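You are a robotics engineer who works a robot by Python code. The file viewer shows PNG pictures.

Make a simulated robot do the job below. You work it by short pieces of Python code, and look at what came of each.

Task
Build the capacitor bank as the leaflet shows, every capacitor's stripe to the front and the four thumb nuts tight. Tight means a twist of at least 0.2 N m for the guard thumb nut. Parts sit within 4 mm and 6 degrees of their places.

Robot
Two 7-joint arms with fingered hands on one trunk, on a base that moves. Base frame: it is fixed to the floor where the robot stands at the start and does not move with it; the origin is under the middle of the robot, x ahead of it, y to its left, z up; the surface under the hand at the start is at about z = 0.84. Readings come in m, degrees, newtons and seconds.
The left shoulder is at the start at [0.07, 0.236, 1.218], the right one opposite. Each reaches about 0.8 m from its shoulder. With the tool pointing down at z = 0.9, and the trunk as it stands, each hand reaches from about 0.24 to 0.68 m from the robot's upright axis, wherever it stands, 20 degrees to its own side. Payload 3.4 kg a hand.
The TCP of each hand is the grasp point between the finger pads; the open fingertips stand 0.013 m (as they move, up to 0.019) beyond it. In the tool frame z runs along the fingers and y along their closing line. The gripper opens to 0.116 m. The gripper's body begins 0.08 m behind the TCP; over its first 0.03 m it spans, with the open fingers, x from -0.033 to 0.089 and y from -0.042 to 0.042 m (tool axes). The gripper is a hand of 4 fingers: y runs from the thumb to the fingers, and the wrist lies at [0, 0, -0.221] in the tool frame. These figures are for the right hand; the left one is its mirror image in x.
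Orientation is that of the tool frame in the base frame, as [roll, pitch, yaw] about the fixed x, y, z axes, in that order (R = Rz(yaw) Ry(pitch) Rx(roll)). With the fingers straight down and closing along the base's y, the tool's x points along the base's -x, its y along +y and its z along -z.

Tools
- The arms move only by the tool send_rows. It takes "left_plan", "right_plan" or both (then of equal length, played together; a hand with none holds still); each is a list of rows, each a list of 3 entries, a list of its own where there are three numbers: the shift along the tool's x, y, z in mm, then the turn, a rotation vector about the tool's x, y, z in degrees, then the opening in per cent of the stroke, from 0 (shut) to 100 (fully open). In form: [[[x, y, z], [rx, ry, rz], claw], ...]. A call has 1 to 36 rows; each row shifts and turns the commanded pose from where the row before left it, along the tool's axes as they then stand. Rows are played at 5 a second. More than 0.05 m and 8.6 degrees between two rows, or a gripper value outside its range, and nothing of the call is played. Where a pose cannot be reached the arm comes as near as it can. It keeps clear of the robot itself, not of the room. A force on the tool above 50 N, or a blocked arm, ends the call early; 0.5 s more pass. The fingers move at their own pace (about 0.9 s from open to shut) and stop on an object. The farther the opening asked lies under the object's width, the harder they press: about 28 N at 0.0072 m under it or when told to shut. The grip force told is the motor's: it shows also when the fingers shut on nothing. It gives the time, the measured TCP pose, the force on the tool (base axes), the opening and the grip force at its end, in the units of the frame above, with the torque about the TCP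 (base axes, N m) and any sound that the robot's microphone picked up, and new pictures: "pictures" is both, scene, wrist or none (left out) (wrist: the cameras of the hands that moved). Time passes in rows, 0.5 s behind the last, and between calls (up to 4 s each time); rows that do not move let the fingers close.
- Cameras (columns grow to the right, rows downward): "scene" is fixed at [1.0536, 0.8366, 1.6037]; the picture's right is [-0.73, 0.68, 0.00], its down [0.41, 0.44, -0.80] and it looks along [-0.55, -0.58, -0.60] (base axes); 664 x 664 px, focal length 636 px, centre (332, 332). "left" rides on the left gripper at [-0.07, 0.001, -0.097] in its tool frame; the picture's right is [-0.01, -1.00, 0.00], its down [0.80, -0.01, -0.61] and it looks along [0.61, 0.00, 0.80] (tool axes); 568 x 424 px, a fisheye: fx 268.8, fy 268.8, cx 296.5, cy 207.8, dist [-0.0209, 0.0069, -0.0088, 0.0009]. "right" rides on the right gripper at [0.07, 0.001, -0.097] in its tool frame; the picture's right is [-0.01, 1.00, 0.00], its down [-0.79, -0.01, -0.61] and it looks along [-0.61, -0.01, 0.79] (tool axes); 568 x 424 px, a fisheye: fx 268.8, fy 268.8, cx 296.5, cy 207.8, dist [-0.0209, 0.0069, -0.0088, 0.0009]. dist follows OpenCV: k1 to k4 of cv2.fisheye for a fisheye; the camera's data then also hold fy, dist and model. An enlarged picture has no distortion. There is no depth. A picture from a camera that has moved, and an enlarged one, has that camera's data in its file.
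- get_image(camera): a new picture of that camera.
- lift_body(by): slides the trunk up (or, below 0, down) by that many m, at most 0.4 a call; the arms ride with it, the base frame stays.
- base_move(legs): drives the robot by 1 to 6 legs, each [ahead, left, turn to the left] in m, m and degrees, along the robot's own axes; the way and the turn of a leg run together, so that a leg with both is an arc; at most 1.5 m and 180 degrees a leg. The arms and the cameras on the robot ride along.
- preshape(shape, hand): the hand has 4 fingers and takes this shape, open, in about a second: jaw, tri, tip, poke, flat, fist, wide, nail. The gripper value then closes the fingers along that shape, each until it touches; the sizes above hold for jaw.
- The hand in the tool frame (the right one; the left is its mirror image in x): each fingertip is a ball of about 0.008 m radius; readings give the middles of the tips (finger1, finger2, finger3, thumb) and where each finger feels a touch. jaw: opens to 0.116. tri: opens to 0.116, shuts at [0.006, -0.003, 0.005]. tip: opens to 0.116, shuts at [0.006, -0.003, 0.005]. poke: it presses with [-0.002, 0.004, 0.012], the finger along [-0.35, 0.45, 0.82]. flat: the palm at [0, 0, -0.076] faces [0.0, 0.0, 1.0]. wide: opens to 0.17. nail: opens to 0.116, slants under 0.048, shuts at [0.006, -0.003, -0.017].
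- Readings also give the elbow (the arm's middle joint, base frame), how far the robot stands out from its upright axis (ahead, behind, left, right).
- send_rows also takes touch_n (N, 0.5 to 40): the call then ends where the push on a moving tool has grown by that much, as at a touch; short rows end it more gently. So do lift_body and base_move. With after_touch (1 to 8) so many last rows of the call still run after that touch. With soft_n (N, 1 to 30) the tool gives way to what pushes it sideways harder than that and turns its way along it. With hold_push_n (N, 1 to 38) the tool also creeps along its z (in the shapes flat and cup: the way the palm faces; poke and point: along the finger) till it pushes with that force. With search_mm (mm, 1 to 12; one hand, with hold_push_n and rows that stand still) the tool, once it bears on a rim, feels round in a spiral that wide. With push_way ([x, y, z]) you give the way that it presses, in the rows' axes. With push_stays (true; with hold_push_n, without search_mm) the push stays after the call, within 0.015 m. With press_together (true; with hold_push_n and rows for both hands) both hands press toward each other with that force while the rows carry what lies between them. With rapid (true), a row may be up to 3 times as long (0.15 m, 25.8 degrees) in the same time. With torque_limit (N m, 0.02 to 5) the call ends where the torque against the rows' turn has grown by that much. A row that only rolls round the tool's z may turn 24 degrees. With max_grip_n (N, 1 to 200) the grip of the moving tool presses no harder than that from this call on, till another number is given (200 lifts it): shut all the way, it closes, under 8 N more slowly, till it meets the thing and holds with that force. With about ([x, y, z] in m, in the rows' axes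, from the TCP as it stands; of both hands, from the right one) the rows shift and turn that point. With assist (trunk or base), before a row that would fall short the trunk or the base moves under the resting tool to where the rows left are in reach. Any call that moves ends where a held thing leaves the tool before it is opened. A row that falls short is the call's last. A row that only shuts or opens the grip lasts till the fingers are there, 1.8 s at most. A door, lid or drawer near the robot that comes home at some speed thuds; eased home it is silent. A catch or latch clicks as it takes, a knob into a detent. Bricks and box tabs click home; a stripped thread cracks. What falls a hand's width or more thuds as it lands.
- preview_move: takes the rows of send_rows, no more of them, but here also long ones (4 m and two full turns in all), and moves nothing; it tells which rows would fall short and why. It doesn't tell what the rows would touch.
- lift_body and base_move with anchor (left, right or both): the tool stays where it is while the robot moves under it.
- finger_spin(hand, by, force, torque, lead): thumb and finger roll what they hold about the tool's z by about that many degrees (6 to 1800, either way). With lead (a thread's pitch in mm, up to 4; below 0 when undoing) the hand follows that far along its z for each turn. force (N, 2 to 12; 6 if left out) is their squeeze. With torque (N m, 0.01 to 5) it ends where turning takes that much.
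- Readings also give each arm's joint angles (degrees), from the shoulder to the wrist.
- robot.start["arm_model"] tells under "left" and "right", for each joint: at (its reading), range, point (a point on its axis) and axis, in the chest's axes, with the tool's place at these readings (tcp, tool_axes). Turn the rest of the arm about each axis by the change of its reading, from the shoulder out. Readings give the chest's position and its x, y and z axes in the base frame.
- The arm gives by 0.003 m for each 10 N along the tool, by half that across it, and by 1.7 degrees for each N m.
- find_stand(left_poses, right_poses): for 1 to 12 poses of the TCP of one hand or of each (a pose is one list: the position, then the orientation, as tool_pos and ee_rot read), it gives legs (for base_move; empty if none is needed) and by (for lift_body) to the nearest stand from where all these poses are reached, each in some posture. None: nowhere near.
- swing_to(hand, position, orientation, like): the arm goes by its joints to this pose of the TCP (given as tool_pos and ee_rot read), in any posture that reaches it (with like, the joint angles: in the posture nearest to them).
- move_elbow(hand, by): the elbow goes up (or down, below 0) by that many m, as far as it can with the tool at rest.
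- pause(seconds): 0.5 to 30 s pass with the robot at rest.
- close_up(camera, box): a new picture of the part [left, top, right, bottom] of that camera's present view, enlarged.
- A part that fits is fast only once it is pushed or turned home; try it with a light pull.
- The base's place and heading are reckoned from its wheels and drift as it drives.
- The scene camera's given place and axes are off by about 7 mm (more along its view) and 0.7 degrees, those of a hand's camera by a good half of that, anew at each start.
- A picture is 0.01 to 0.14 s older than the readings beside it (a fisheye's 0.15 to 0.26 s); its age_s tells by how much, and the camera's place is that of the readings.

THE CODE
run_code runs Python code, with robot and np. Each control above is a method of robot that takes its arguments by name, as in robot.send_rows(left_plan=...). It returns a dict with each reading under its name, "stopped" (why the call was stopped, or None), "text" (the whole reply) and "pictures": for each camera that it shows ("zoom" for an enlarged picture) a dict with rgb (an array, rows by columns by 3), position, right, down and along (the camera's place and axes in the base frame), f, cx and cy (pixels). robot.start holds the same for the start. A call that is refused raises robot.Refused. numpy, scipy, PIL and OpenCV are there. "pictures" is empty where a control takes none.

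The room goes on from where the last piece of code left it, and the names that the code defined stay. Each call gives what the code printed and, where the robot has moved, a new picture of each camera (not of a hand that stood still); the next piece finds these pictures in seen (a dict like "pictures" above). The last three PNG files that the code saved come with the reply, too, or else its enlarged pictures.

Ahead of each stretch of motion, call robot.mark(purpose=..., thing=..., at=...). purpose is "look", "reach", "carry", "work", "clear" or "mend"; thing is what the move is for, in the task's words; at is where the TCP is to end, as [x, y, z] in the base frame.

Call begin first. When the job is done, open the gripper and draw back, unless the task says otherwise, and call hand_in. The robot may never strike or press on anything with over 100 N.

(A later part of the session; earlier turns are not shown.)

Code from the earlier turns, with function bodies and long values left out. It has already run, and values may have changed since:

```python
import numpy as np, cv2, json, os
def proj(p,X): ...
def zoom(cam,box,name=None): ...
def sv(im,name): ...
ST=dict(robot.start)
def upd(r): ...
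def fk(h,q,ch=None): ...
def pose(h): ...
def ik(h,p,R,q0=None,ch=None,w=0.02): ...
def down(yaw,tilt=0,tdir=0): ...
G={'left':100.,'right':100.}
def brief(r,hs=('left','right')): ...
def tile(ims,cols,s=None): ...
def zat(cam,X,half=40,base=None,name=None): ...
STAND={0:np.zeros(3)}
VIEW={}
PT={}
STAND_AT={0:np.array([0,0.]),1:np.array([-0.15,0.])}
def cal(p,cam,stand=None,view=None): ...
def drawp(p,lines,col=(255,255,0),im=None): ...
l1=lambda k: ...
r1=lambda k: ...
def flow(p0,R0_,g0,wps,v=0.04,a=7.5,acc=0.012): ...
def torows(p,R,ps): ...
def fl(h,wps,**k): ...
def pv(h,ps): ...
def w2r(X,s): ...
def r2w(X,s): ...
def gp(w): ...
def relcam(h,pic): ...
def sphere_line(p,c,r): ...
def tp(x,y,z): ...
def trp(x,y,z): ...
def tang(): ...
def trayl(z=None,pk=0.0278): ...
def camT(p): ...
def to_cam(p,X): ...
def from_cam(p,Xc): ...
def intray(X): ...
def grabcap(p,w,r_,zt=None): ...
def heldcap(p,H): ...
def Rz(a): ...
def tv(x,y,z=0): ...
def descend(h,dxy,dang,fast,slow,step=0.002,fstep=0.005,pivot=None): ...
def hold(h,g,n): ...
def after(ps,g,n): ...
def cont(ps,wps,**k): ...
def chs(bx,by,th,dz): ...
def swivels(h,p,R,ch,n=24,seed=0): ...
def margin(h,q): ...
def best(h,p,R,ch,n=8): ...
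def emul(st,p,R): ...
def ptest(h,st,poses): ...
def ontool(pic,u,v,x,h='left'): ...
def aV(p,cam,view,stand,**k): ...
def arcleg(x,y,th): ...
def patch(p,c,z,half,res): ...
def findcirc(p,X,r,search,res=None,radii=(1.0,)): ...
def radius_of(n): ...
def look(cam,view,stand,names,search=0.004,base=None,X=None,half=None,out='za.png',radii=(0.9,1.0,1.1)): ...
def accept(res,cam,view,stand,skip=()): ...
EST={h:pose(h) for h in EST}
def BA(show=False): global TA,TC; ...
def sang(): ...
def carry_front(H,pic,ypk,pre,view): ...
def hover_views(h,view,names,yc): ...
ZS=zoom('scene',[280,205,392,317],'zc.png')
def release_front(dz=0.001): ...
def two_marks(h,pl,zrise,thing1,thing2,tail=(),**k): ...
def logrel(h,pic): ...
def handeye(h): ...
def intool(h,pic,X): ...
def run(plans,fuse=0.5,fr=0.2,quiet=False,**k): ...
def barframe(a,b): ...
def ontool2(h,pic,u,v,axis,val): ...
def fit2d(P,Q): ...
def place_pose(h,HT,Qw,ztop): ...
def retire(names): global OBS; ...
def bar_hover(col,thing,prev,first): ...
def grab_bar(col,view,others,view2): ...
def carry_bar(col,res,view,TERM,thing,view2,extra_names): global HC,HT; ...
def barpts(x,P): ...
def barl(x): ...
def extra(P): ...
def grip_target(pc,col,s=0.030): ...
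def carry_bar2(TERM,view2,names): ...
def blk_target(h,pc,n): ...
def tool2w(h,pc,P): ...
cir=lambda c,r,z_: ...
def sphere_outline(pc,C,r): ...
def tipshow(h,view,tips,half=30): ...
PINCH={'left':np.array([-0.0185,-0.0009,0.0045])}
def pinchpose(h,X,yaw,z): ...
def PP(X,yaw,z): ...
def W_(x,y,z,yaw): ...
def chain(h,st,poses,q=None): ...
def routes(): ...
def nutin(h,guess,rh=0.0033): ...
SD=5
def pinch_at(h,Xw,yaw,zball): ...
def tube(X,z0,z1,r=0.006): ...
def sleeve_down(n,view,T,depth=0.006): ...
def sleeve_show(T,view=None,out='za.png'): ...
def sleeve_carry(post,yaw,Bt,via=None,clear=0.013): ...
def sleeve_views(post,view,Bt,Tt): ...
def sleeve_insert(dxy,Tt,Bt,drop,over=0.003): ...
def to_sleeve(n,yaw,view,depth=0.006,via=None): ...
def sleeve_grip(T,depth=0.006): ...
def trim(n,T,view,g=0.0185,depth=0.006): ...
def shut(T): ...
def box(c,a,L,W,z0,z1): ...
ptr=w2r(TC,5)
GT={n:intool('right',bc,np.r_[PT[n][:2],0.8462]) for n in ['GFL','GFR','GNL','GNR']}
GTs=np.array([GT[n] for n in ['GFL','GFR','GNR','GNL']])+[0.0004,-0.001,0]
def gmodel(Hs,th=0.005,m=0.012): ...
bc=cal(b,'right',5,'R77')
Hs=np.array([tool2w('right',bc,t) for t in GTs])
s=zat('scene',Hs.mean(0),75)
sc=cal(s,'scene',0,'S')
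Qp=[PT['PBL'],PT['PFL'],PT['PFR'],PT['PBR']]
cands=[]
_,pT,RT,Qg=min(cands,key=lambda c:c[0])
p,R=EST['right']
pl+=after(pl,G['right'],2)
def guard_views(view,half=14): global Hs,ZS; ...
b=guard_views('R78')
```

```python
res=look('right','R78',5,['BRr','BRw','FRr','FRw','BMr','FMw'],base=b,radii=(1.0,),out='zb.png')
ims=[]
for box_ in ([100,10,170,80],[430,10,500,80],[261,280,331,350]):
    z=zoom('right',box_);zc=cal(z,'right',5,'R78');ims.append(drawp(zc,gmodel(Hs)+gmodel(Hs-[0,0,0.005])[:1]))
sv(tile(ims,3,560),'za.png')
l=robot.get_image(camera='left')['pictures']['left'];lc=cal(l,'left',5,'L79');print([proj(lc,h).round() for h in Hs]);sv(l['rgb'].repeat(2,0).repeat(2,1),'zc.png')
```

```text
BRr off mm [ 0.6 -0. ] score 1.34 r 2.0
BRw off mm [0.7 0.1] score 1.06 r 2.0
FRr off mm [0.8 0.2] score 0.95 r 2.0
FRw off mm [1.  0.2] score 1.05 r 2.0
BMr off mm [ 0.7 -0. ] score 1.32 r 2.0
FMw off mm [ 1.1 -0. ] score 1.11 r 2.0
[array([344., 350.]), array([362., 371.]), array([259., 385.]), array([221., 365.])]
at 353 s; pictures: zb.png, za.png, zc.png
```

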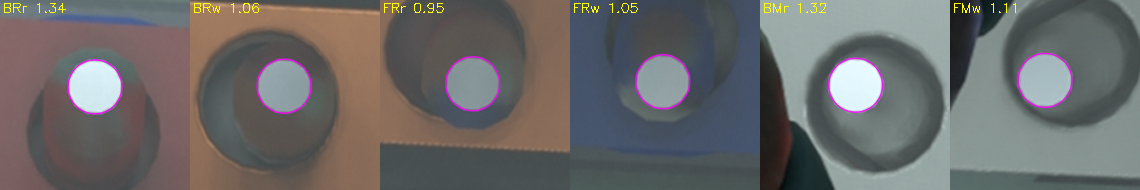

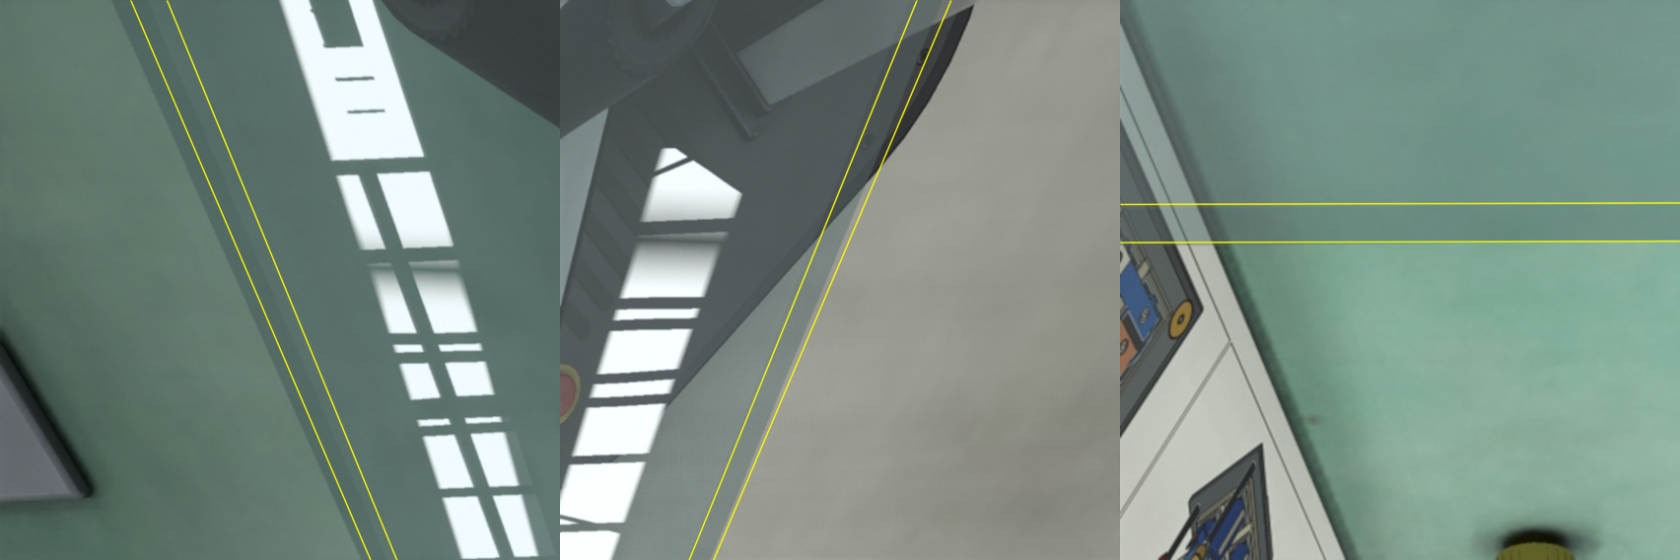

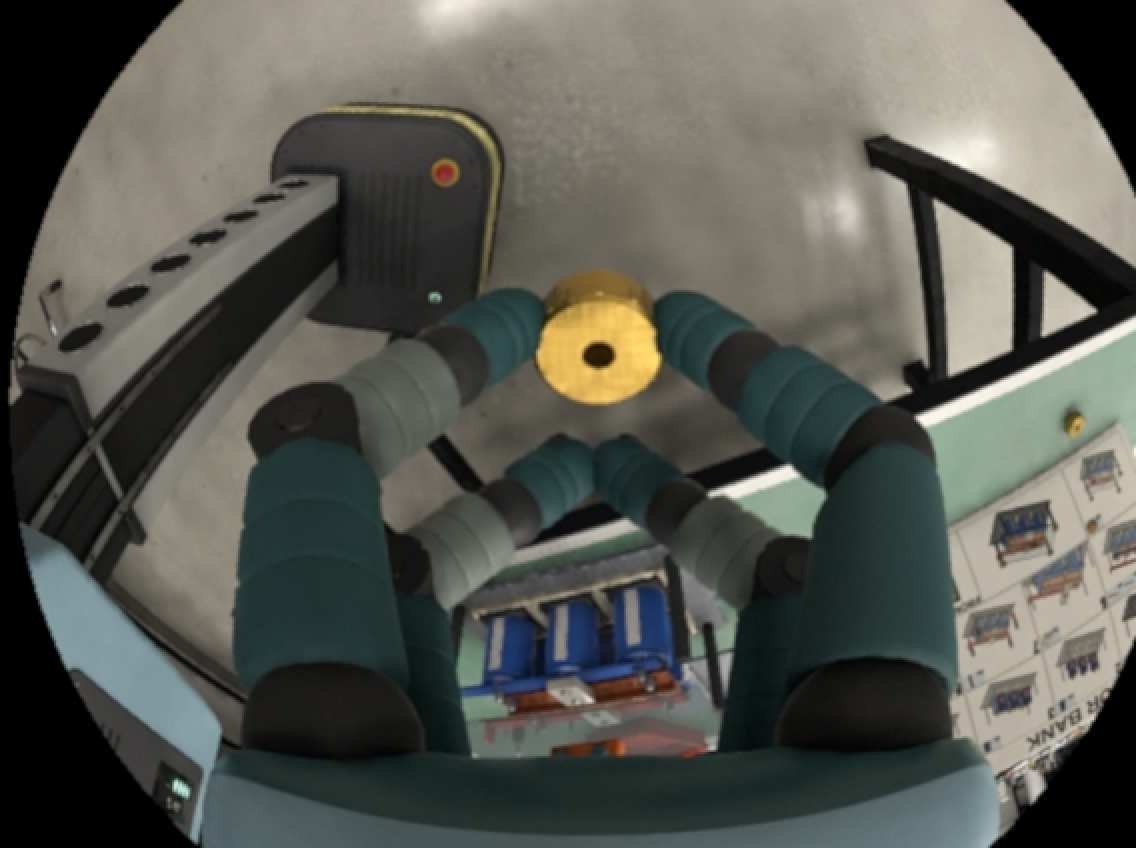

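```python
ps=descend('right',np.array([0,0.0002,0]),0,0.006,0.027,step=0.002,fstep=0.003)
robot.mark(purpose='carry',thing='guard',at=[float(x) for x in pT])
r=run({'right':ps},touch_n=5)
b=guard_views('R80')
```

```text
right err mm [-0.7  0.7  0. ] deg [ 0.02  0.02 -0.27]
t 356.7 stopped: stopped in row 16 (right hand): the force on the tool changed by as much as was asked; the commanded pose now lies on the row's line, as far along as the tool got
right [0.258, 0.0545, 0.9803] [-180.0, 0.0, -93.6] F [-0.9, 0.7, -0.6] T [0.02, 0.04, -0.05] w 0.0188 gf 17.8 q [84.8, 46.5, -84.2, 111.4, -92.7, 93.3, 120.4] elb [0.3723, -0.2316, 1.1891]
['left_touch: [[-0.0164, 0.0117, 0.004], -, -, [-0.0172, -0.014, 0.0048]]', 'right_touch: [[0.0189, 0.0072, 0.0032], [-0.0185, 0.0079, 0.0029], [-0.0185, -0.0081, 0.0036], [0.0181, -0.0095, 0.003]]', "right joints allow a turn about the tool's z of: [50.0, -290.0]"]
[[  1.3   0.5 -15.3]
 [  1.   -0.1 -14.5]
 [ -0.3  -0.1 -14.1]
 [ -0.2   0.6 -14.6]]
at 357 s; pictures: scene, right, za.png
```

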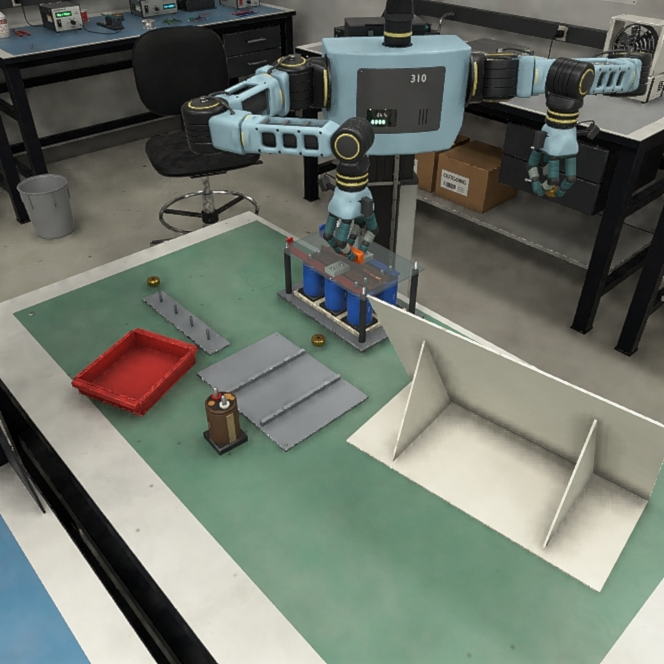

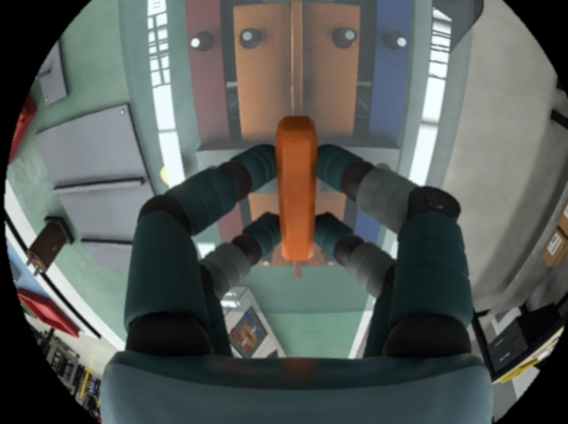

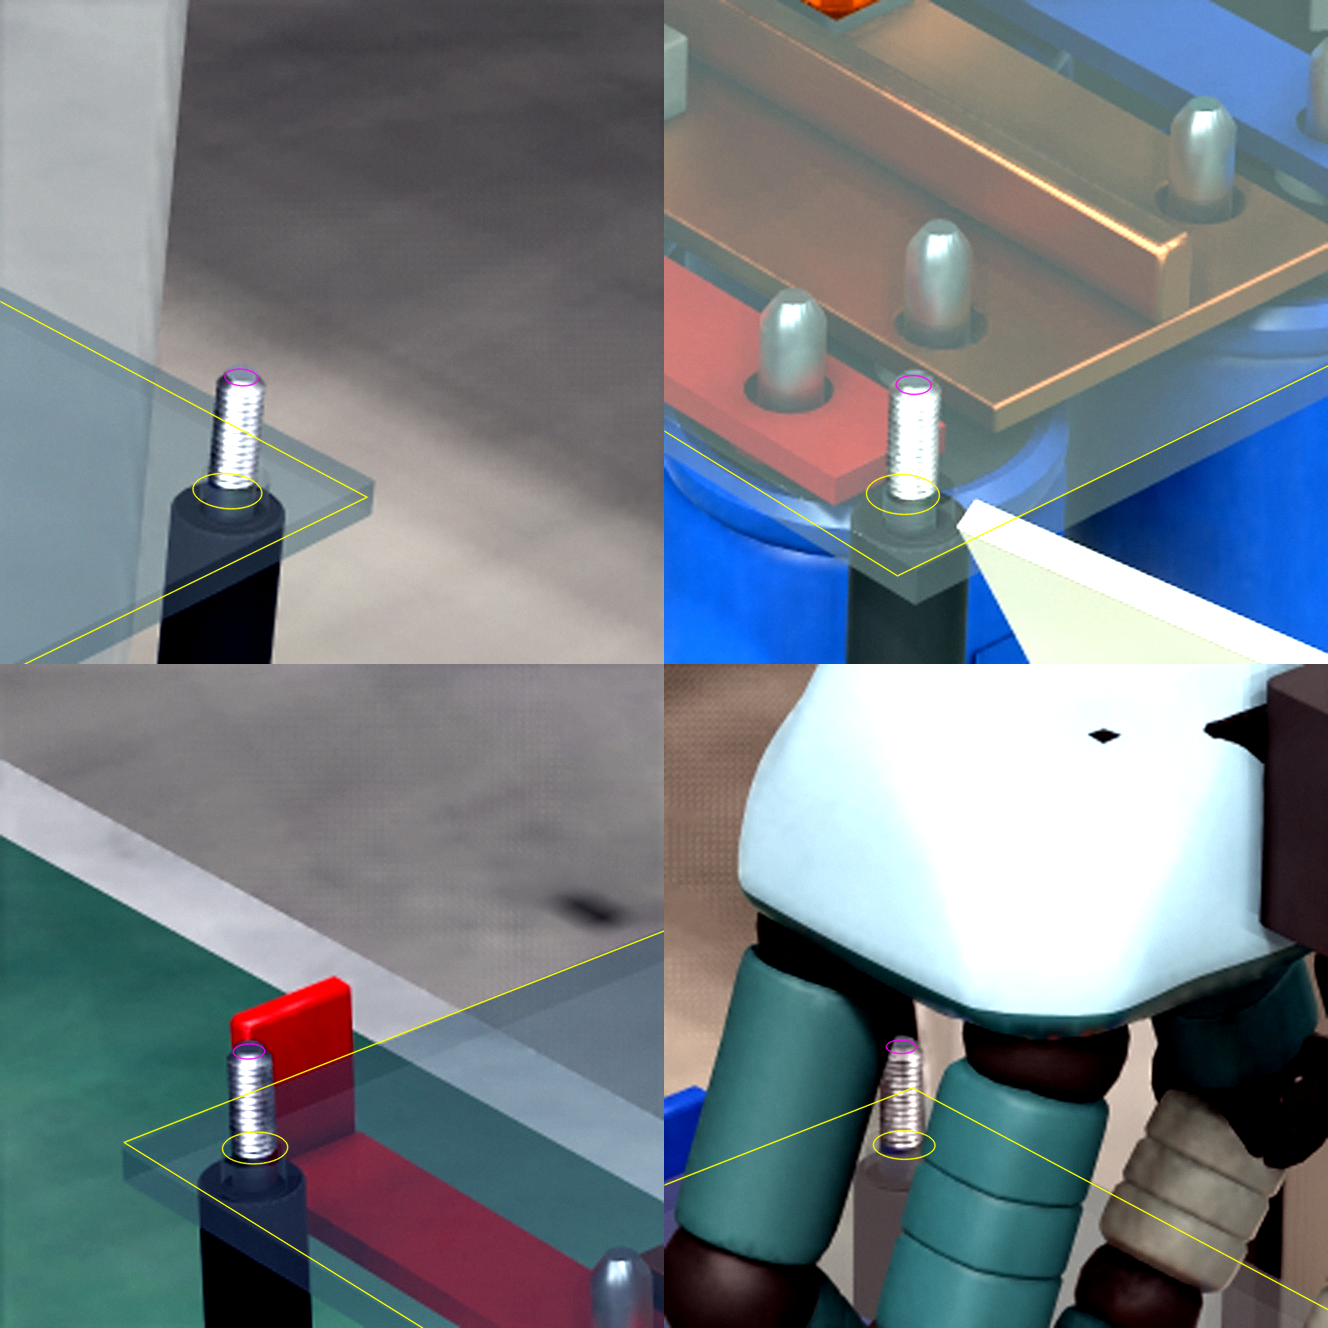

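```python
PINCH['right']=np.array([0.0188,0.0004,0.0045])
p,R=EST['right'];pn,Rn=pinch_at('right',PT['nutC'],28,0.8523)
pl=[(p+[0,0,0.0003],R,gp(0.020)),(p+[0,0,0.001],R,gp(0.027))]
pl+=cont(pl,[dict(p=p+[0,0,0.055],g=gp(0.032),r=0.02,v=0.02),dict(p=[0.40,-0.16,1.02],R=down(-25),g=gp(0.040),r=0.08),dict(p=pn+[-0.01,0.012,0.08],R=Rn,r=0.03),dict(p=pn+[0,0,0.032],v=0.02)],v=0.04,a=8)
pl+=after(pl,gp(0.040),1)
if pv('right',pl): r=two_marks('right',pl,0.04,'guard','thumb nut')
def nut_look(h,n,view):
    b=robot.get_image(camera=h)['pictures'][h];logrel(h,b)
    res=look(h,view,SD,[n],base=b,search=0.005,radii=(1.1,))
    T=intool(h,cal(res[n][0],h,SD,view),res[n][2]);print('nut top in tool',T);return T
T=nut_look('right','nutC','R81')
```

```text
24 rows; every row is in reach
right err mm [ 0.7 -1.1  1.5] deg [-0.13 -0.18 -0.3 ]
t 363.5 stopped: None
right [0.4895, -0.3222, 0.8903] [179.8, -0.1, 27.7] F [-0.3, -0.6, 0.2] T [-0.03, -0.05, 0.02] w 0.0386 gf 0.0 q [77.2, 111.2, -97.3, 104.7, -90.6, 70.0, -72.0] elb [0.2674, -0.5046, 1.2155]
['left_touch: [[-0.0182, 0.0119, 0.0047], -, -, [-0.0176, -0.0144, 0.0042]]', "right joints allow a turn about the tool's z of: [240.0, -100.0]"]
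nutC off mm [-0.8 -0. ] score 1.12 r 3.3
nut top in tool [ 0.0197 -0.0002  0.0329]
at 364 s; pictures: scene, right, za.png
```

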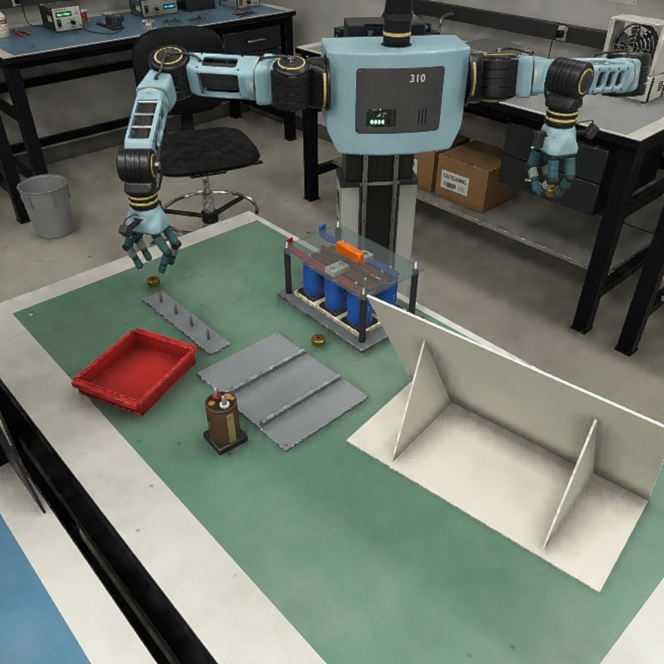

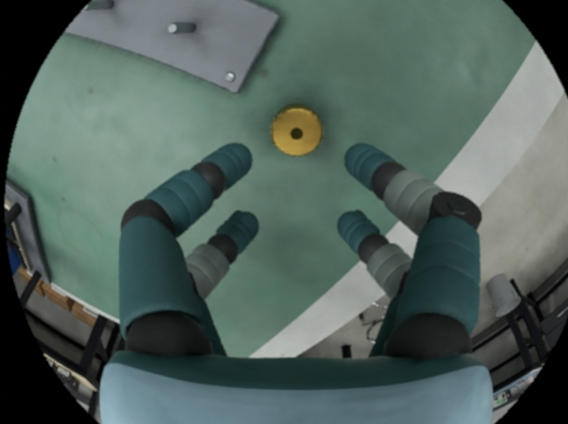

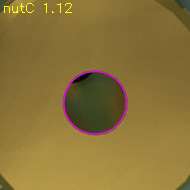

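```python
def nut_down(h,n,T,view,depth=0.0055):
    p,R=EST[h];e=T-(PINCH[h]-[0,0,depth]);dz=e[2];e[2]=0;d=R@e;d[2]=0
    ps=descend(h,d,0,dz-0.007,0.007,step=0.0035,fstep=0.009);g0=G[h]
    ps=[(a,b_,g0+(gp(0.034)-g0)*min(1,(i+1)/3)) for i,(a,b_,_) in enumerate(ps)];ps+=after(ps,gp(0.034),1)
    robot.mark(purpose='reach',thing='thumb nut',at=[float(x) for x in ps[-1][0]])
    r=run({h:ps},touch_n=4);return nut_look(h,n,view)
def nut_grip(h,T,depth=0.0055):
    p,R=EST[h];e=T-(PINCH[h]-[0,0,depth]);e[2]=np.clip(e[2],-0.001,0.0005)*0
    if np.linalg.norm(e)>0.003: print('too far off',e);return
    d=R@e*(np.linalg.norm(e)>0.0006)
    ps=[(p+d,R,gp(0.0305))]+[(p+d,R,0.0)]*4
    r=run({h:ps},max_grip_n=10);print(r[h+'_fingertips'])
    T2,im=nutin(h,PINCH[h]-[0,0,depth]);sv(im,'zc.png');return T2
T=nut_down('right','nutC',T,'R82')
TnR=nut_grip('right',T)
```

```text
right err mm [-0.8 -0.1  0.4] deg [-0.1  -0.15 -0.24]
t 365.4 stopped: None
right [0.4888, -0.3208, 0.856] [179.8, -0.1, 27.7] F [0.0, -0.3, 0.5] T [0.0, -0.02, 0.0] w 0.0339 gf 0.0 q [74.8, 108.1, -101.4, 102.2, -91.1, 63.6, -71.4] elb [0.2786, -0.5003, 1.2118]
['left_touch: [[-0.0166, 0.0119, 0.0039], -, -, [-0.0172, -0.0146, 0.0036]]', "right joints allow a turn about the tool's z of: [240.0, -100.0]"]
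nutC off mm [ 1.7 -0.4] score 1.07 r 3.3
nut top in tool [ 0.0209  0.0013 -0.0018]
right err mm [-0.4  0.4  0.7] deg [-0.08 -0.12 -0.19]
t 367.3 stopped: None
right [0.4911, -0.3202, 0.8565] [179.8, -0.1, 27.7] F [0.1, -0.1, -0.2] T [0.01, -0.02, -0.01] w 0.0148 gf 8.6 q [74.8, 107.7, -101.3, 101.6, -90.9, 63.7, -71.7] elb [0.2786, -0.4957, 1.2155]
['left_mean force: [-0.4, 0.05, -0.52]', 'left_touch: [[-0.0168, 0.0121, 0.0037], -, -, [-0.0171, -0.014, 0.0037]]', 'right_mean force: [0.05, -0.12, 0.13]', 'right_touch: [[0.0168, 0.014, 0.0054], -, -, [0.0165, -0.0134, 0.0053]]', "right joints allow a turn about the tool's z of: [240.0, -100.0]"]
[[0.0191, 0.0197, 0.0052], [-0.0194, 0.0047, 0.0051], [-0.019, -0.0063, 0.0052], [0.0185, -0.019, 0.0032]]
nut in tool [ 0.0168  0.0007 -0.001 ] score 1.14 r 3.4
at 367 s; pictures: scene, right, za.png, zc.png
```

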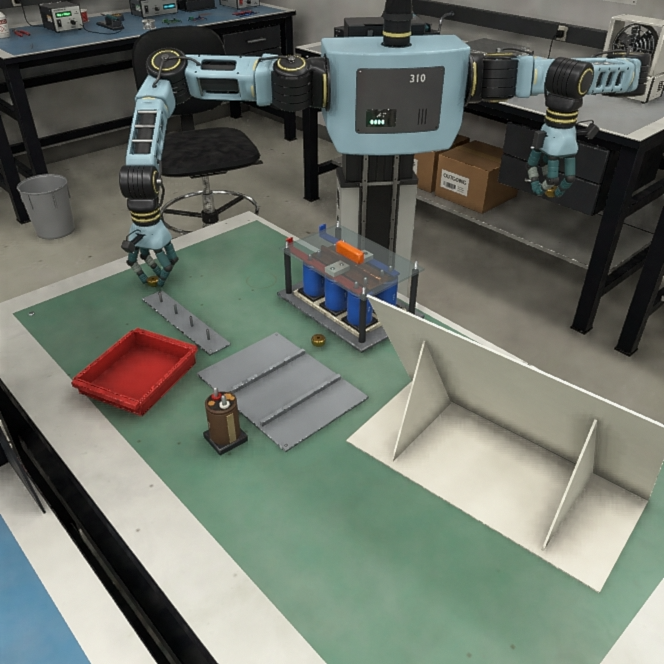

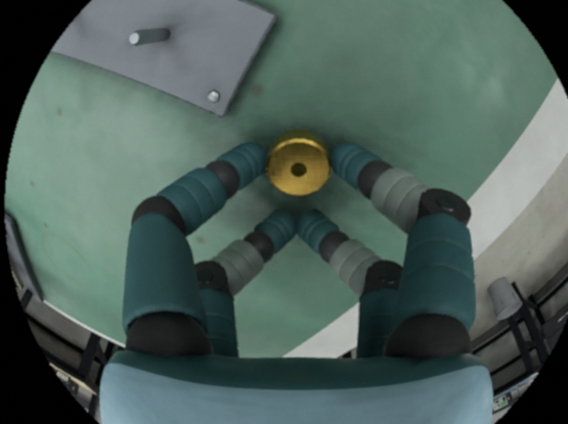

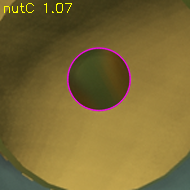

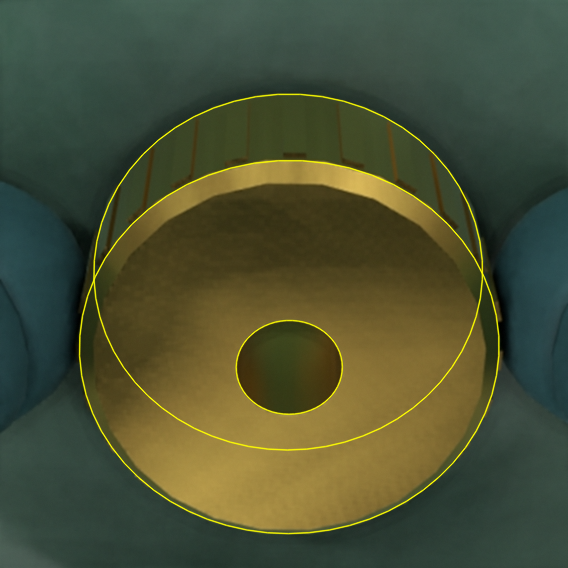

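```python
EST['left']=pose('left')
def circle(h,st,post,q0,z=0.978,step=45):
    ch=chs(*st);q=np.array(q0,float);out=[]
    for yaw in np.arange(0,-361,-step):
        p,R=pinchpose(h,PT[post],yaw,z);q[6]=0;qq,e,er=ik(h,p,R,q,ch)
        if e>1:
            q[6]=120*np.sign(qq[6])*-1;qq,e,er=ik(h,p,R,q,ch)
        out.append(np.r_[yaw,qq,e]);q=qq.copy()
    o=np.array(out);print(h,post,'q min',o[:,1:7].min(0).round(),'max',o[:,1:7].max(0).round(),'q7',o[:,7].round(),'err',o[:,8].max().round(1))
for st in [(-0.13,0.06,0,-0.014),(-0.12,0.06,0,0.02)]:
    print(st)
    for post in('PFR','PBR'): circle('right',st,post,[85,80,-88,120,-92,88,0])
    for post in('PFL','PBL'): circle('left',st,post,[85,80,-88,120,-92,88,0])
    for h,n,yw in(('right','nutB',0),('left','nutD',0),('left','nutD',-90)):
        p,R=pinchpose(h,PT[n],yw,0.857);q,e,er=ik(h,p,R,np.array([80,60,-88,80,-92,80,0.]),chs(*st));print(h,n,yw,q.round(),round(e,1),fk(h,q,chs(*st))[2][3].round(2))
```

```text
(-0.13, 0.06, 0, -0.014)
right PFR q min [  53.   39.  -88.  132. -106.   91.] max [ 87.  49. -56. 140. -92. 114.] q7 [   2.   48.   91.  133.  171. -143.  -96.  -47.    1.] err 1.0
right PBR q min [ 83.  36. -88. 100. -95.  91.] max [ 88.  43. -83. 110. -92.  94.] q7 [ -21.   24.   68.  110.  152. -163. -116.  -69.  -21.] err 0.0
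left PFL q min [  54.   35.  -70.  130. -106.  103.] max [ 68.  47. -57. 138. -99. 114.] q7 [ 171.  128.   86.   43.   -3.  -50.  -97. -143.  170.] err 0.0
left PBL q min [ 83.  31. -87.  96. -95.  91.] max [ 87.  39. -83. 106. -92.  94.] q7 [ 152.  109.   67.   24.  -22.  -69. -116. -163.  152.] err 0.0
right nutB 0 [ 77.  -0. -95.  60. -99.  79. -28.] 0.0 [ 0.2  -0.14  1.14]
left nutD 0 [ 73.  87. -94.  82. -88.  69.  85.] 0.0 [-0.02  0.57  1.19]
left nutD -90 [ 73.  91. -95.  91. -90.  68.  -0.] 0.0 [-0.04  0.57  1.19]
(-0.12, 0.06, 0, 0.02)
right PFR q min [  44.   39.  -93.  134. -115.   89.] max [  82.   51.  -56.  142. -100.  114.] q7 [   4.   49.   92.  132.  169. -143.  -96.  -47.    1.] err 0.0
right PBR q min [  69.   36.  -91.  102. -105.   87.] max [ 84.  44. -72. 112. -96.  98.] q7 [ -20.   26.   69.  111.  152. -162. -115.  -68.  -20.] err 0.0
left PFL q min [  46.   35.  -81.  131. -115.   94.] max [  72.   49.  -58.  139. -102.  114.] q7 [ 171.  126.   84.   40.   -5.  -51.  -97. -142.  171.] err 0.1
left PBL q min [  71.   32.  -88.   98. -104.   89.] max [ 82.  39. -75. 108. -96.  98.] q7 [ 154.  110.   67.   24.  -21.  -68. -115. -162.  153.] err 0.0
right nutB 0 [  73.   -1.  -97.   60. -101.   76.  -27.] 0.0 [ 0.21 -0.14  1.16]
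left nutD 0 [ 69.  86. -97.  81. -87.  63.  85.] 0.0 [-0.01  0.57  1.22]
left nutD -90 [ 70.  90. -98.  89. -90.  61.  -0.] 0.0 [-0.02  0.57  1.22]
at 367 s; pictures: none, as the robot has not moved
```

```python
def PL(X,yaw,z): return pinchpose('left',X,yaw,z)
for st in [(-0.145,0.06,0,-0.014),(-0.145,0.085,0,-0.014),(-0.15,0.07,5,-0.014)]:
    print(st)
    up=[(emul((ST['robot x, y, heading'][0],ST['robot x, y, heading'][1],ST['robot x, y, heading'][2],-0.014),EST['right'][0],EST['right'][1]))]
    r1=[W_(0.2,-0.35,1.03,0),PP(PT['PFR'],0,1.02)]+[PP(PT['PFR'],y,0.978) for y in (0,-60,-120,-160,-80,0,80,160)]
    r2=[W_(0.25,-0.35,1.03,0),PP(PT['nutB'],0,1.03),PP(PT['nutB'],0,0.857),PP(PT['nutB'],0,1.03)]+[PP(PT['PBR'],y,0.978) for y in (0,-90,-180,-90,0,70,135)]
    l1=[PL(PT['PBL'],-90,1.03)]+[PL(PT['PBL'],y,0.978) for y in (-90,0,-90,-180,-250,-315)]
    l2=[PL(PT['nutD'],-90,1.0),PL(PT['nutD'],-90,0.857),PL(PT['nutD'],-90,1.0),PL(PT['PFL'],-90,1.03)]+[PL(PT['PFL'],y,0.978) for y in (-90,-10,-90,-180,-260,-335)]
    for h,v in(('right',r1),('right',r2),('left',l1),('left',l2)): print('  ',h,ptest(h,st,v))
```

```text
(-0.145, 0.06, 0, -0.014)
   right ok
   right ok
   left ok
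   left ok
(-0.145, 0.085, 0, -0.014)
   right ok
   right ok
   left ok
   left ok
(-0.15, 0.07, 5, -0.014)
   right ok
   right ok
   left ok
   left ok
at 367 s; pictures: scene
```

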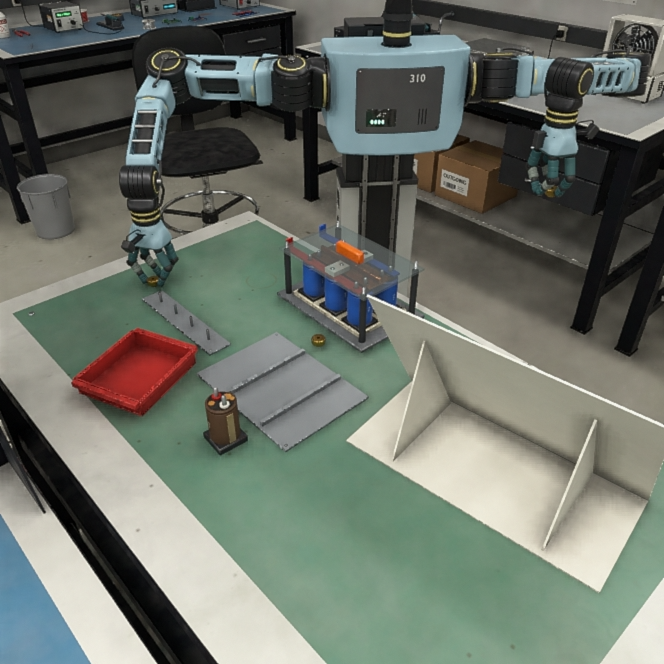

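```python
retire(['nutC'])
p,R=EST['right'];pk=np.array([0.38,-0.14,1.045])
pl=fl('right',[dict(p=p+[0,0,0.03],r=0.01,v=0.01),dict(p=[0.47,-0.29,0.98],R=down(60),r=0.06),dict(p=pk,R=down(120))],v=0.035,acc=0.01,a=8)
if pv('right',pl):
    robot.mark(purpose='carry',thing='thumb nut',at=[float(PT['PFR'][0]),float(PT['PFR'][1]),0.985])
    r=run({'right':pl});TnR,im=nutin('right',[0.017,0.0007,-0.0015]);sv(im,'za.png')
    if not r['stopped'] and r['right_grip_force']>4:
        r=upd(robot.base_move(legs=[arcleg(-0.145,0.07,0)]));brief(r);print(r['robot x, y, heading'],r['chest position'])
```

```text
18 rows; every row is in reach
right err mm [ 0.8 -0.1  0.6] deg [-0.36  0.02 -0.  ]
t 371.8 stopped: None
right [0.3808, -0.1401, 1.0456] [-179.8, 0.3, 120.0] F [1.2, 0.1, 0.0] T [0.04, 0.02, 0.02] w 0.0142 gf 10.3 q [84.1, 90.7, -71.5, 124.4, -82.8, 100.6, -123.3] elb [0.3311, -0.4361, 1.2089]
['left_touch: [[-0.0166, 0.0122, 0.0042], -, -, [-0.0171, -0.0137, 0.0035]]', 'right_touch: [[0.0168, 0.014, 0.0044], -, -, [0.0162, -0.0126, 0.0046]]', "right joints allow a turn about the tool's z of: [290.0, -40.0]"]
nut in tool [ 0.0155  0.001  -0.0015] score 1.02 r 3.3
t 375.2 stopped: None
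left [0.2099, 0.3452, 1.0545] [-179.9, 0.2, -79.0] F [0.9, 0.2, -0.2] T [-0.02, -0.02, 0.01] w 0.0187 gf 9.9 q [103.1, 76.7, -88.4, 130.1, -78.6, 99.0, 64.5] elb [0.0052, 0.5687, 1.2237]
right [0.218, -0.2921, 1.0445] [-179.9, 0.0, 68.4] F [-0.2, -0.4, -0.5] T [0.0, 0.0, 0.03] w 0.0143 gf 9.9 q [84.0, 91.2, -71.5, 124.5, -82.8, 100.2, -123.6] elb [-0.0465, -0.44, 1.2052]
[-0.1462, 0.0663, 0.9] [-0.1421, 0.0714, 1.2023]
at 375 s; pictures: scene, right, left, za.png
```

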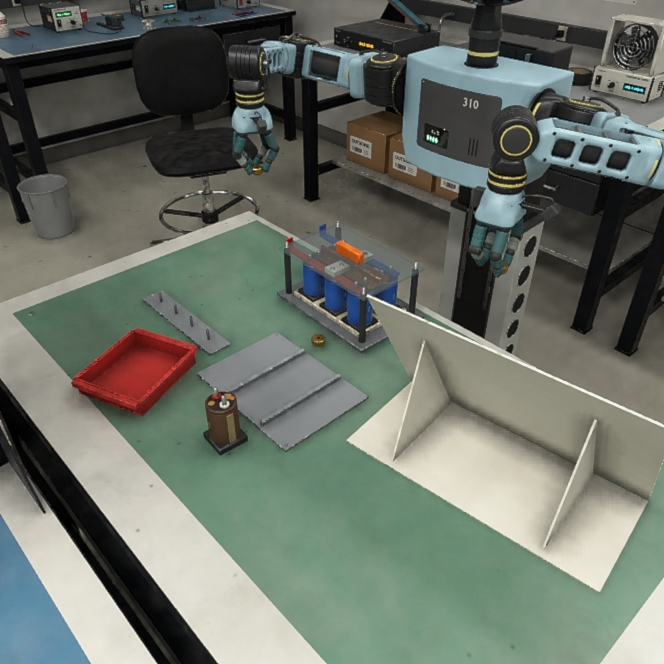

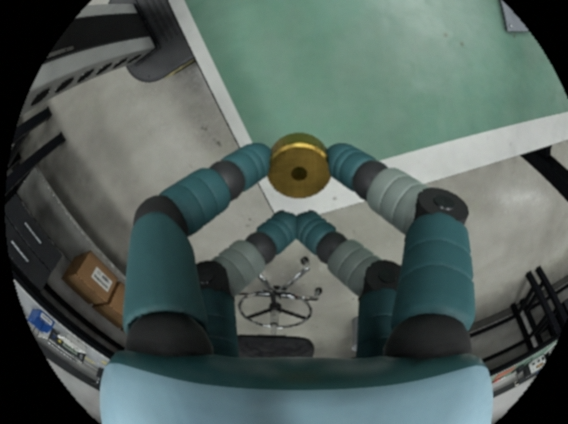

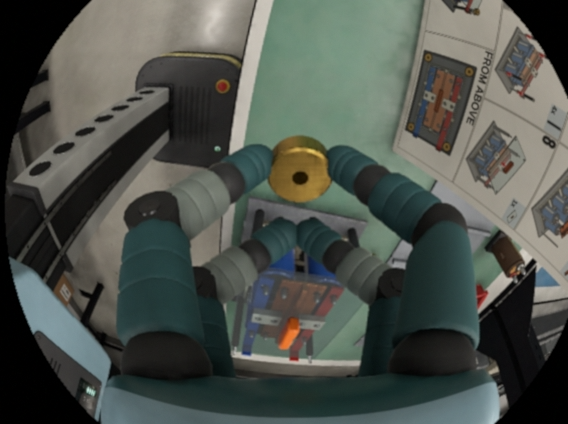

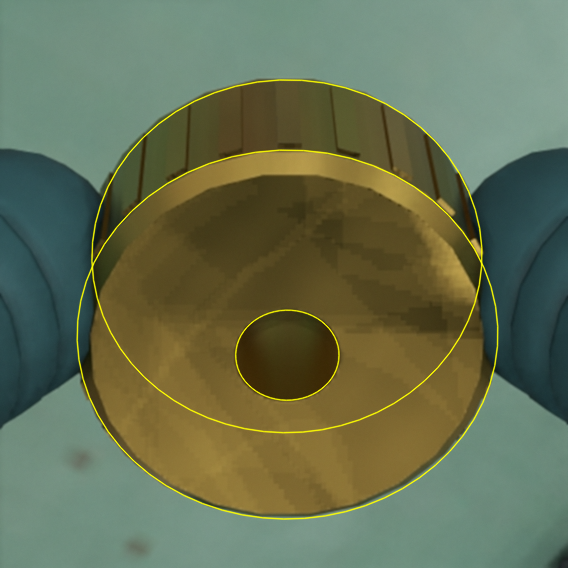

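```python
zoom('left',[385,35,505,165],'zb.png')
SD=6;STAND[6]=STAND[5].copy();STAND_AT[6]=np.array(ST['robot x, y, heading'][:2])
EST['left']=pose('left');EST['right']=pose('right')
NT={'left':np.array([-0.0152,-0.0011,-0.001]),'right':np.array([0.0155,0.001,-0.0015])}
def over_post(h,post,yaw,clear):
    R=down(yaw);return w2r(PT[post]+[0,0,clear+0.017],SD)-R@NT[h],R
pL,RL=over_post('left','PBL',6,0.014);pR,RR=over_post('right','PFR',148,0.014)
plL=fl('left',[dict(p=pL+[-0.012,0.025,0.03],R=RL,r=0.02),dict(p=pL,v=0.012)],v=0.03,a=8);plL+=after(plL,0.0,2)
plR=fl('right',[dict(p=pR+[0.003,-0.028,0.028],R=RR,r=0.02),dict(p=pR,v=0.012)],v=0.03,a=8);plR+=after(plR,0.0,2)
if pv('left',plL) and pv('right',plR):
    robot.mark(purpose='carry',thing='thumb nuts',at=[float(x) for x in pR-[0,0,0.02]])
    r=run({'left':plL,'right':plR})
```

```text
17 rows; every row is in reach
16 rows; every row is in reach
left err mm [0.6 0.4 0.3] deg [-0.21  0.08  0.2 ]
right err mm [-0.1 -0.  -0.9] deg [ 0.12 -0.19 -0.2 ]
t 378.6 stopped: None
left [0.3479, 0.164, 1.008] [179.8, 0.1, 6.2] F [-0.3, 0.2, -1.4] T [0.03, 0.0, 0.01] w 0.0187 gf 10.4 q [97.7, 28.6, -94.6, 90.8, -83.3, 88.7, 157.3] elb [0.1748, 0.4198, 1.231]
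right [0.1914, -0.0671, 1.0062] [179.8, 0.1, 147.8] F [-0.5, 0.5, -0.3] T [-0.02, -0.06, 0.02] w 0.0143 gf 9.9 q [81.9, 52.0, -76.0, 134.5, -88.6, 98.8, -155.1] elb [0.1231, -0.3613, 1.1803]
['left_mean force: [0.34, -0.29, -0.93]', 'left_touch: [[-0.0167, 0.0115, 0.0038], -, -, [-0.0165, -0.0137, 0.0042]]', 'right_mean force: [-0.42, -0.1, -0.68]', 'right_touch: [[0.0165, 0.0131, 0.0035], -, -, [0.0166, -0.0138, 0.004]]', "left joints allow a turn about the tool's z of: [320.0, -10.0]", "right joints allow a turn about the tool's z of: [320.0, -10.0]"]
at 379 s; pictures: scene, right, left, zb.png
```

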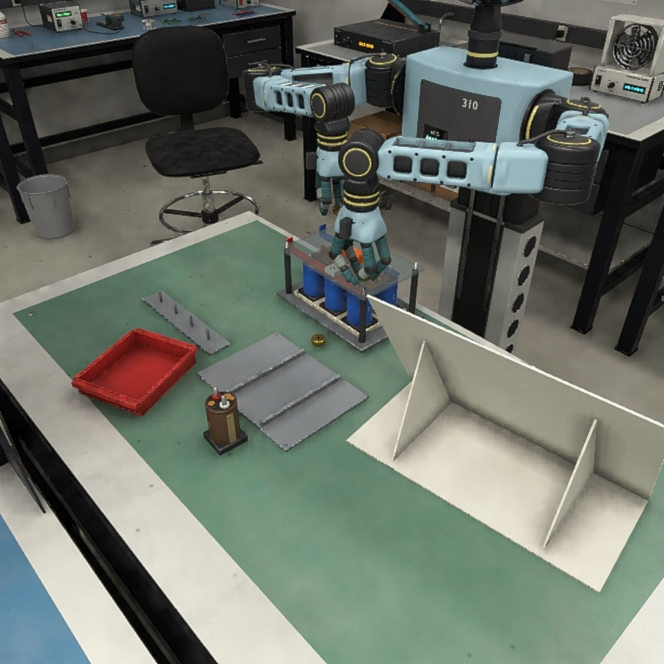

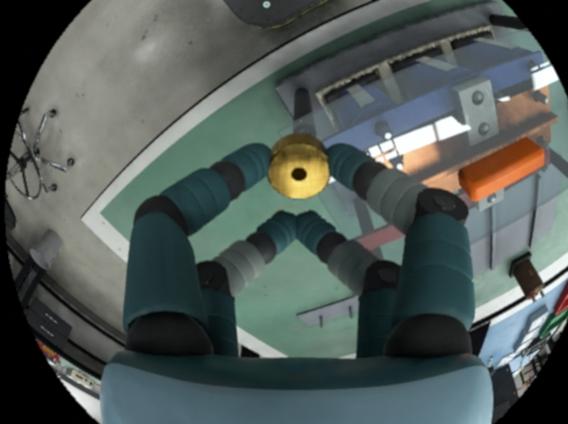

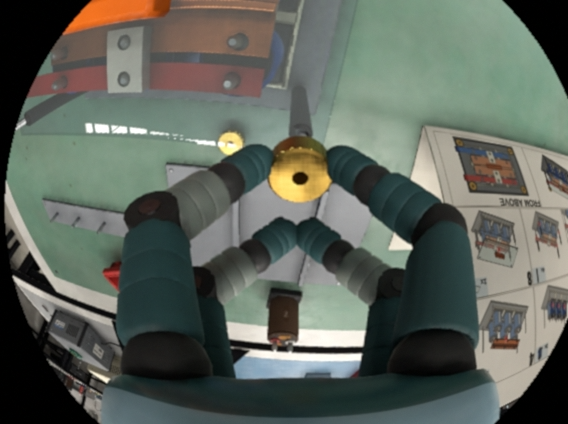

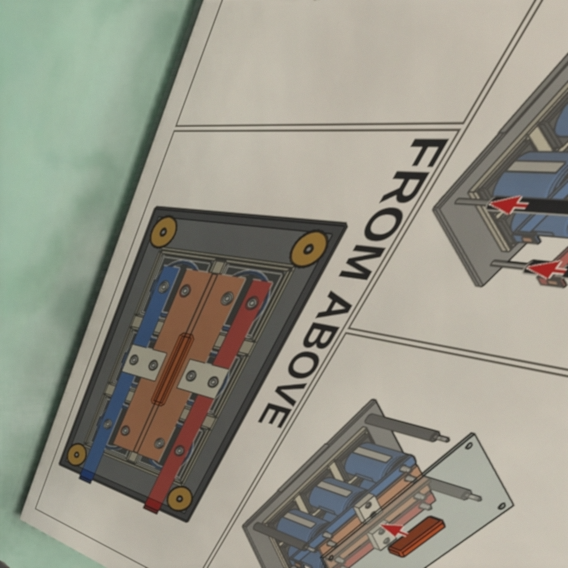

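```python
bL=robot.get_image(camera='left')['pictures']['left'];logrel('left',bL)
bR=robot.get_image(camera='right')['pictures']['right'];logrel('right',bR)
resL=look('left','L83',6,['BLr','BLw','BMr','BMw','BRr','BRw','nutB'],base=bL,search=0.006,radii=(1.0,1.1),out='za.png')
resR=look('right','R83',6,['FRw','FRr','FMw','FMr','FLw','FLr','BMr','BMw'],base=bR,search=0.006,radii=(1.0,),out='zb.png')
```

```text
BLr off mm [3.1 2.4] score 0.95 r 2.0
BLw off mm [3.2 2.3] score 0.8 r 2.0
BMr off mm [3.4 2.4] score 0.58 r 2.0
BMw off mm [3.4 2.3] score 0.41 r 2.0
BRr off mm [3.7 2. ] score 0.37 r 2.0
BRw off mm [3.7 2.1] score 0.3 r 2.0
nutB off mm [3.7 2.4] score 0.77 r 3.3
FRw off mm [2.8 0.5] score 1.54 r 2.0
FRr off mm [2.7 0.6] score 1.33 r 2.0
FMw off mm [2.7 0.5] score 0.87 r 2.0
FMr off mm [2.7 0.7] score 0.59 r 2.0
FLw off mm [-3.6 -0.5] score 0.4 r 2.0
FLr off mm [2.4 0.8] score 0.75 r 2.0
BMr off mm [2.8 1. ] score 0.78 r 2.0
BMw off mm [ 5.  -0.3] score 0.19 r 2.0
at 379 s; pictures: za.png, zb.png
```

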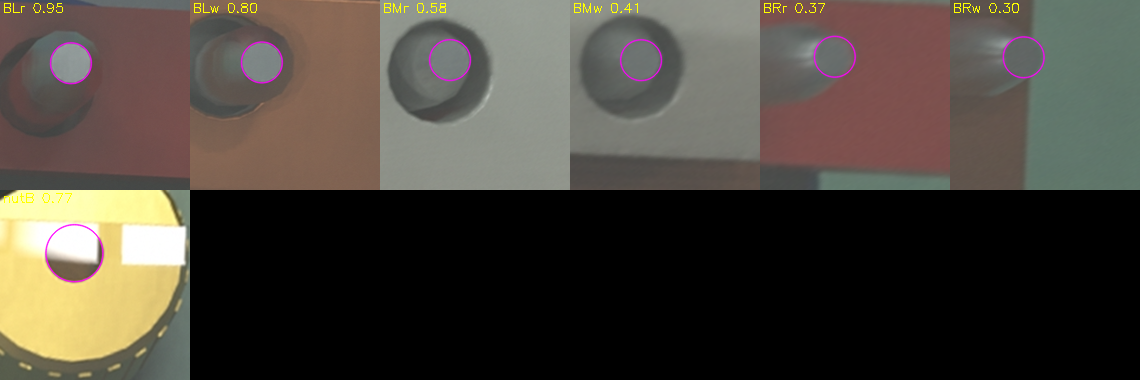

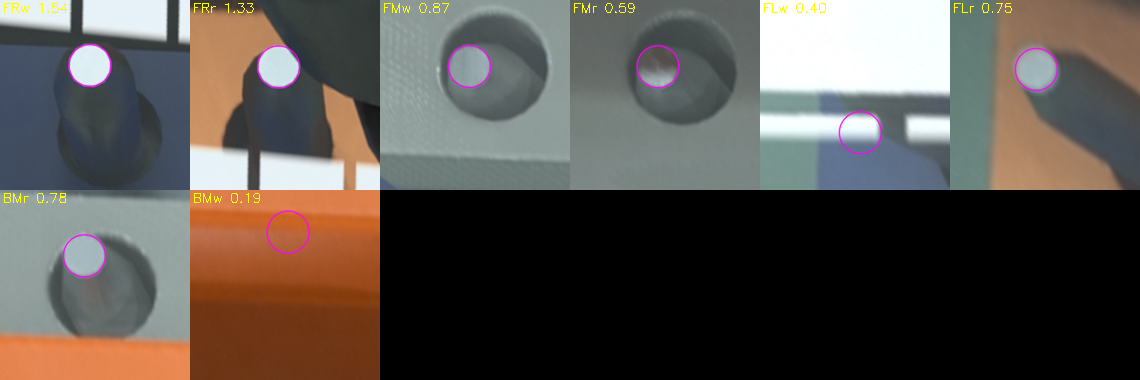

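```python
accept(resL,'left','L83',6,skip=('nutB',));accept(resR,'right','R83',6,skip=('FLw','BMw'))
keep={k:v.copy() for k,v in PT.items()};BA()
for k,v in keep.items(): PT.setdefault(k,v)
print(STAND[6],VIEW['L83'],VIEW['R83'])
def nut_fit(h,guess):
    "held nut: top centre in the tool frame; depth from the wheel's and the hole's size"
    b=robot.get_image(camera=h)['pictures'][h];bc=cal(b,h);X=tool2w(h,bc,guess);u,v=proj(bc,X);z=zoom(h,[u-42,v-48,u+42,v+36]);zc=cal(z,h)
    Y,s,rr,sh=findcirc(zc,X,0.0033,0.004,radii=np.arange(0.95,1.051,0.01));T=intool(h,zc,Y)
    print(h,'nut in tool',T.round(4),'score',round(s,2),'r',round(rr*1000,3));return T,rr
def nut_views(h,post,view,T):
    b=robot.get_image(camera=h)['pictures'][h];bc=cal(b,h,SD,view);Y=tool2w(h,bc,T);Yb=tool2w(h,bc,T+[0,0,0.017]);Yw=tool2w(h,bc,T+[0,0,0.012]);P=PT[post]
    u,v=proj(bc,Y);z=zoom(h,[u-52,v-76,u+52,v+28]);zc=cal(z,h,SD,view)
    s=zat('scene',P+[0,0,0.01],18);sc=cal(s,'scene',0,'S')
    L=[cir(P,0.002,P[2]),cir(P,0.003,0.9635),cir(P,0.0068,0.9585),cir(P,0.0068,0.90)];M=[cir(Y,0.0135,Y[2]-0.001),cir(Yw,0.0135,Yw[2]),cir(Y,0.0033,Y[2]),cir(Yb,0.0033,Yb[2])]
    print(h,'post tip in tool',intool(h,bc,P).round(4),'post-nut world mm',((P-Yb)*1000).round(1))
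    return [drawp(c,M,(255,0,255),drawp(c,L)) for c in (zc,sc)],P-Yb
ims=[]
for h,post,view in(('left','PBL','L83'),('right','PFR','R83')):
    NT[h],rr=nut_fit(h,NT[h]);im,d=nut_views(h,post,view,NT[h]);ims+=im
sv(tile(ims,2,664),'za.png')
```

```text
[-0.0038 -0.0004  0.0055] [-0.0004 -0.0004  0.     -0.0001  0.0003 -0.0001] [ 0.0002  0.0004  0.     -0.0001 -0.      0.0006]
left nut in tool [-0.0142 -0.0017 -0.001 ] score 1.79 r 3.201
left post tip in tool [-0.0126 -0.0034  0.0304] post-nut world mm [  1.4   1.8 -14.4]
right nut in tool [ 0.0152  0.0012 -0.0015] score 1.65 r 3.3
right post tip in tool [0.013  0.0049 0.0284] post-nut world mm [  3.8   2.  -12.9]
at 379 s; pictures: za.png
```

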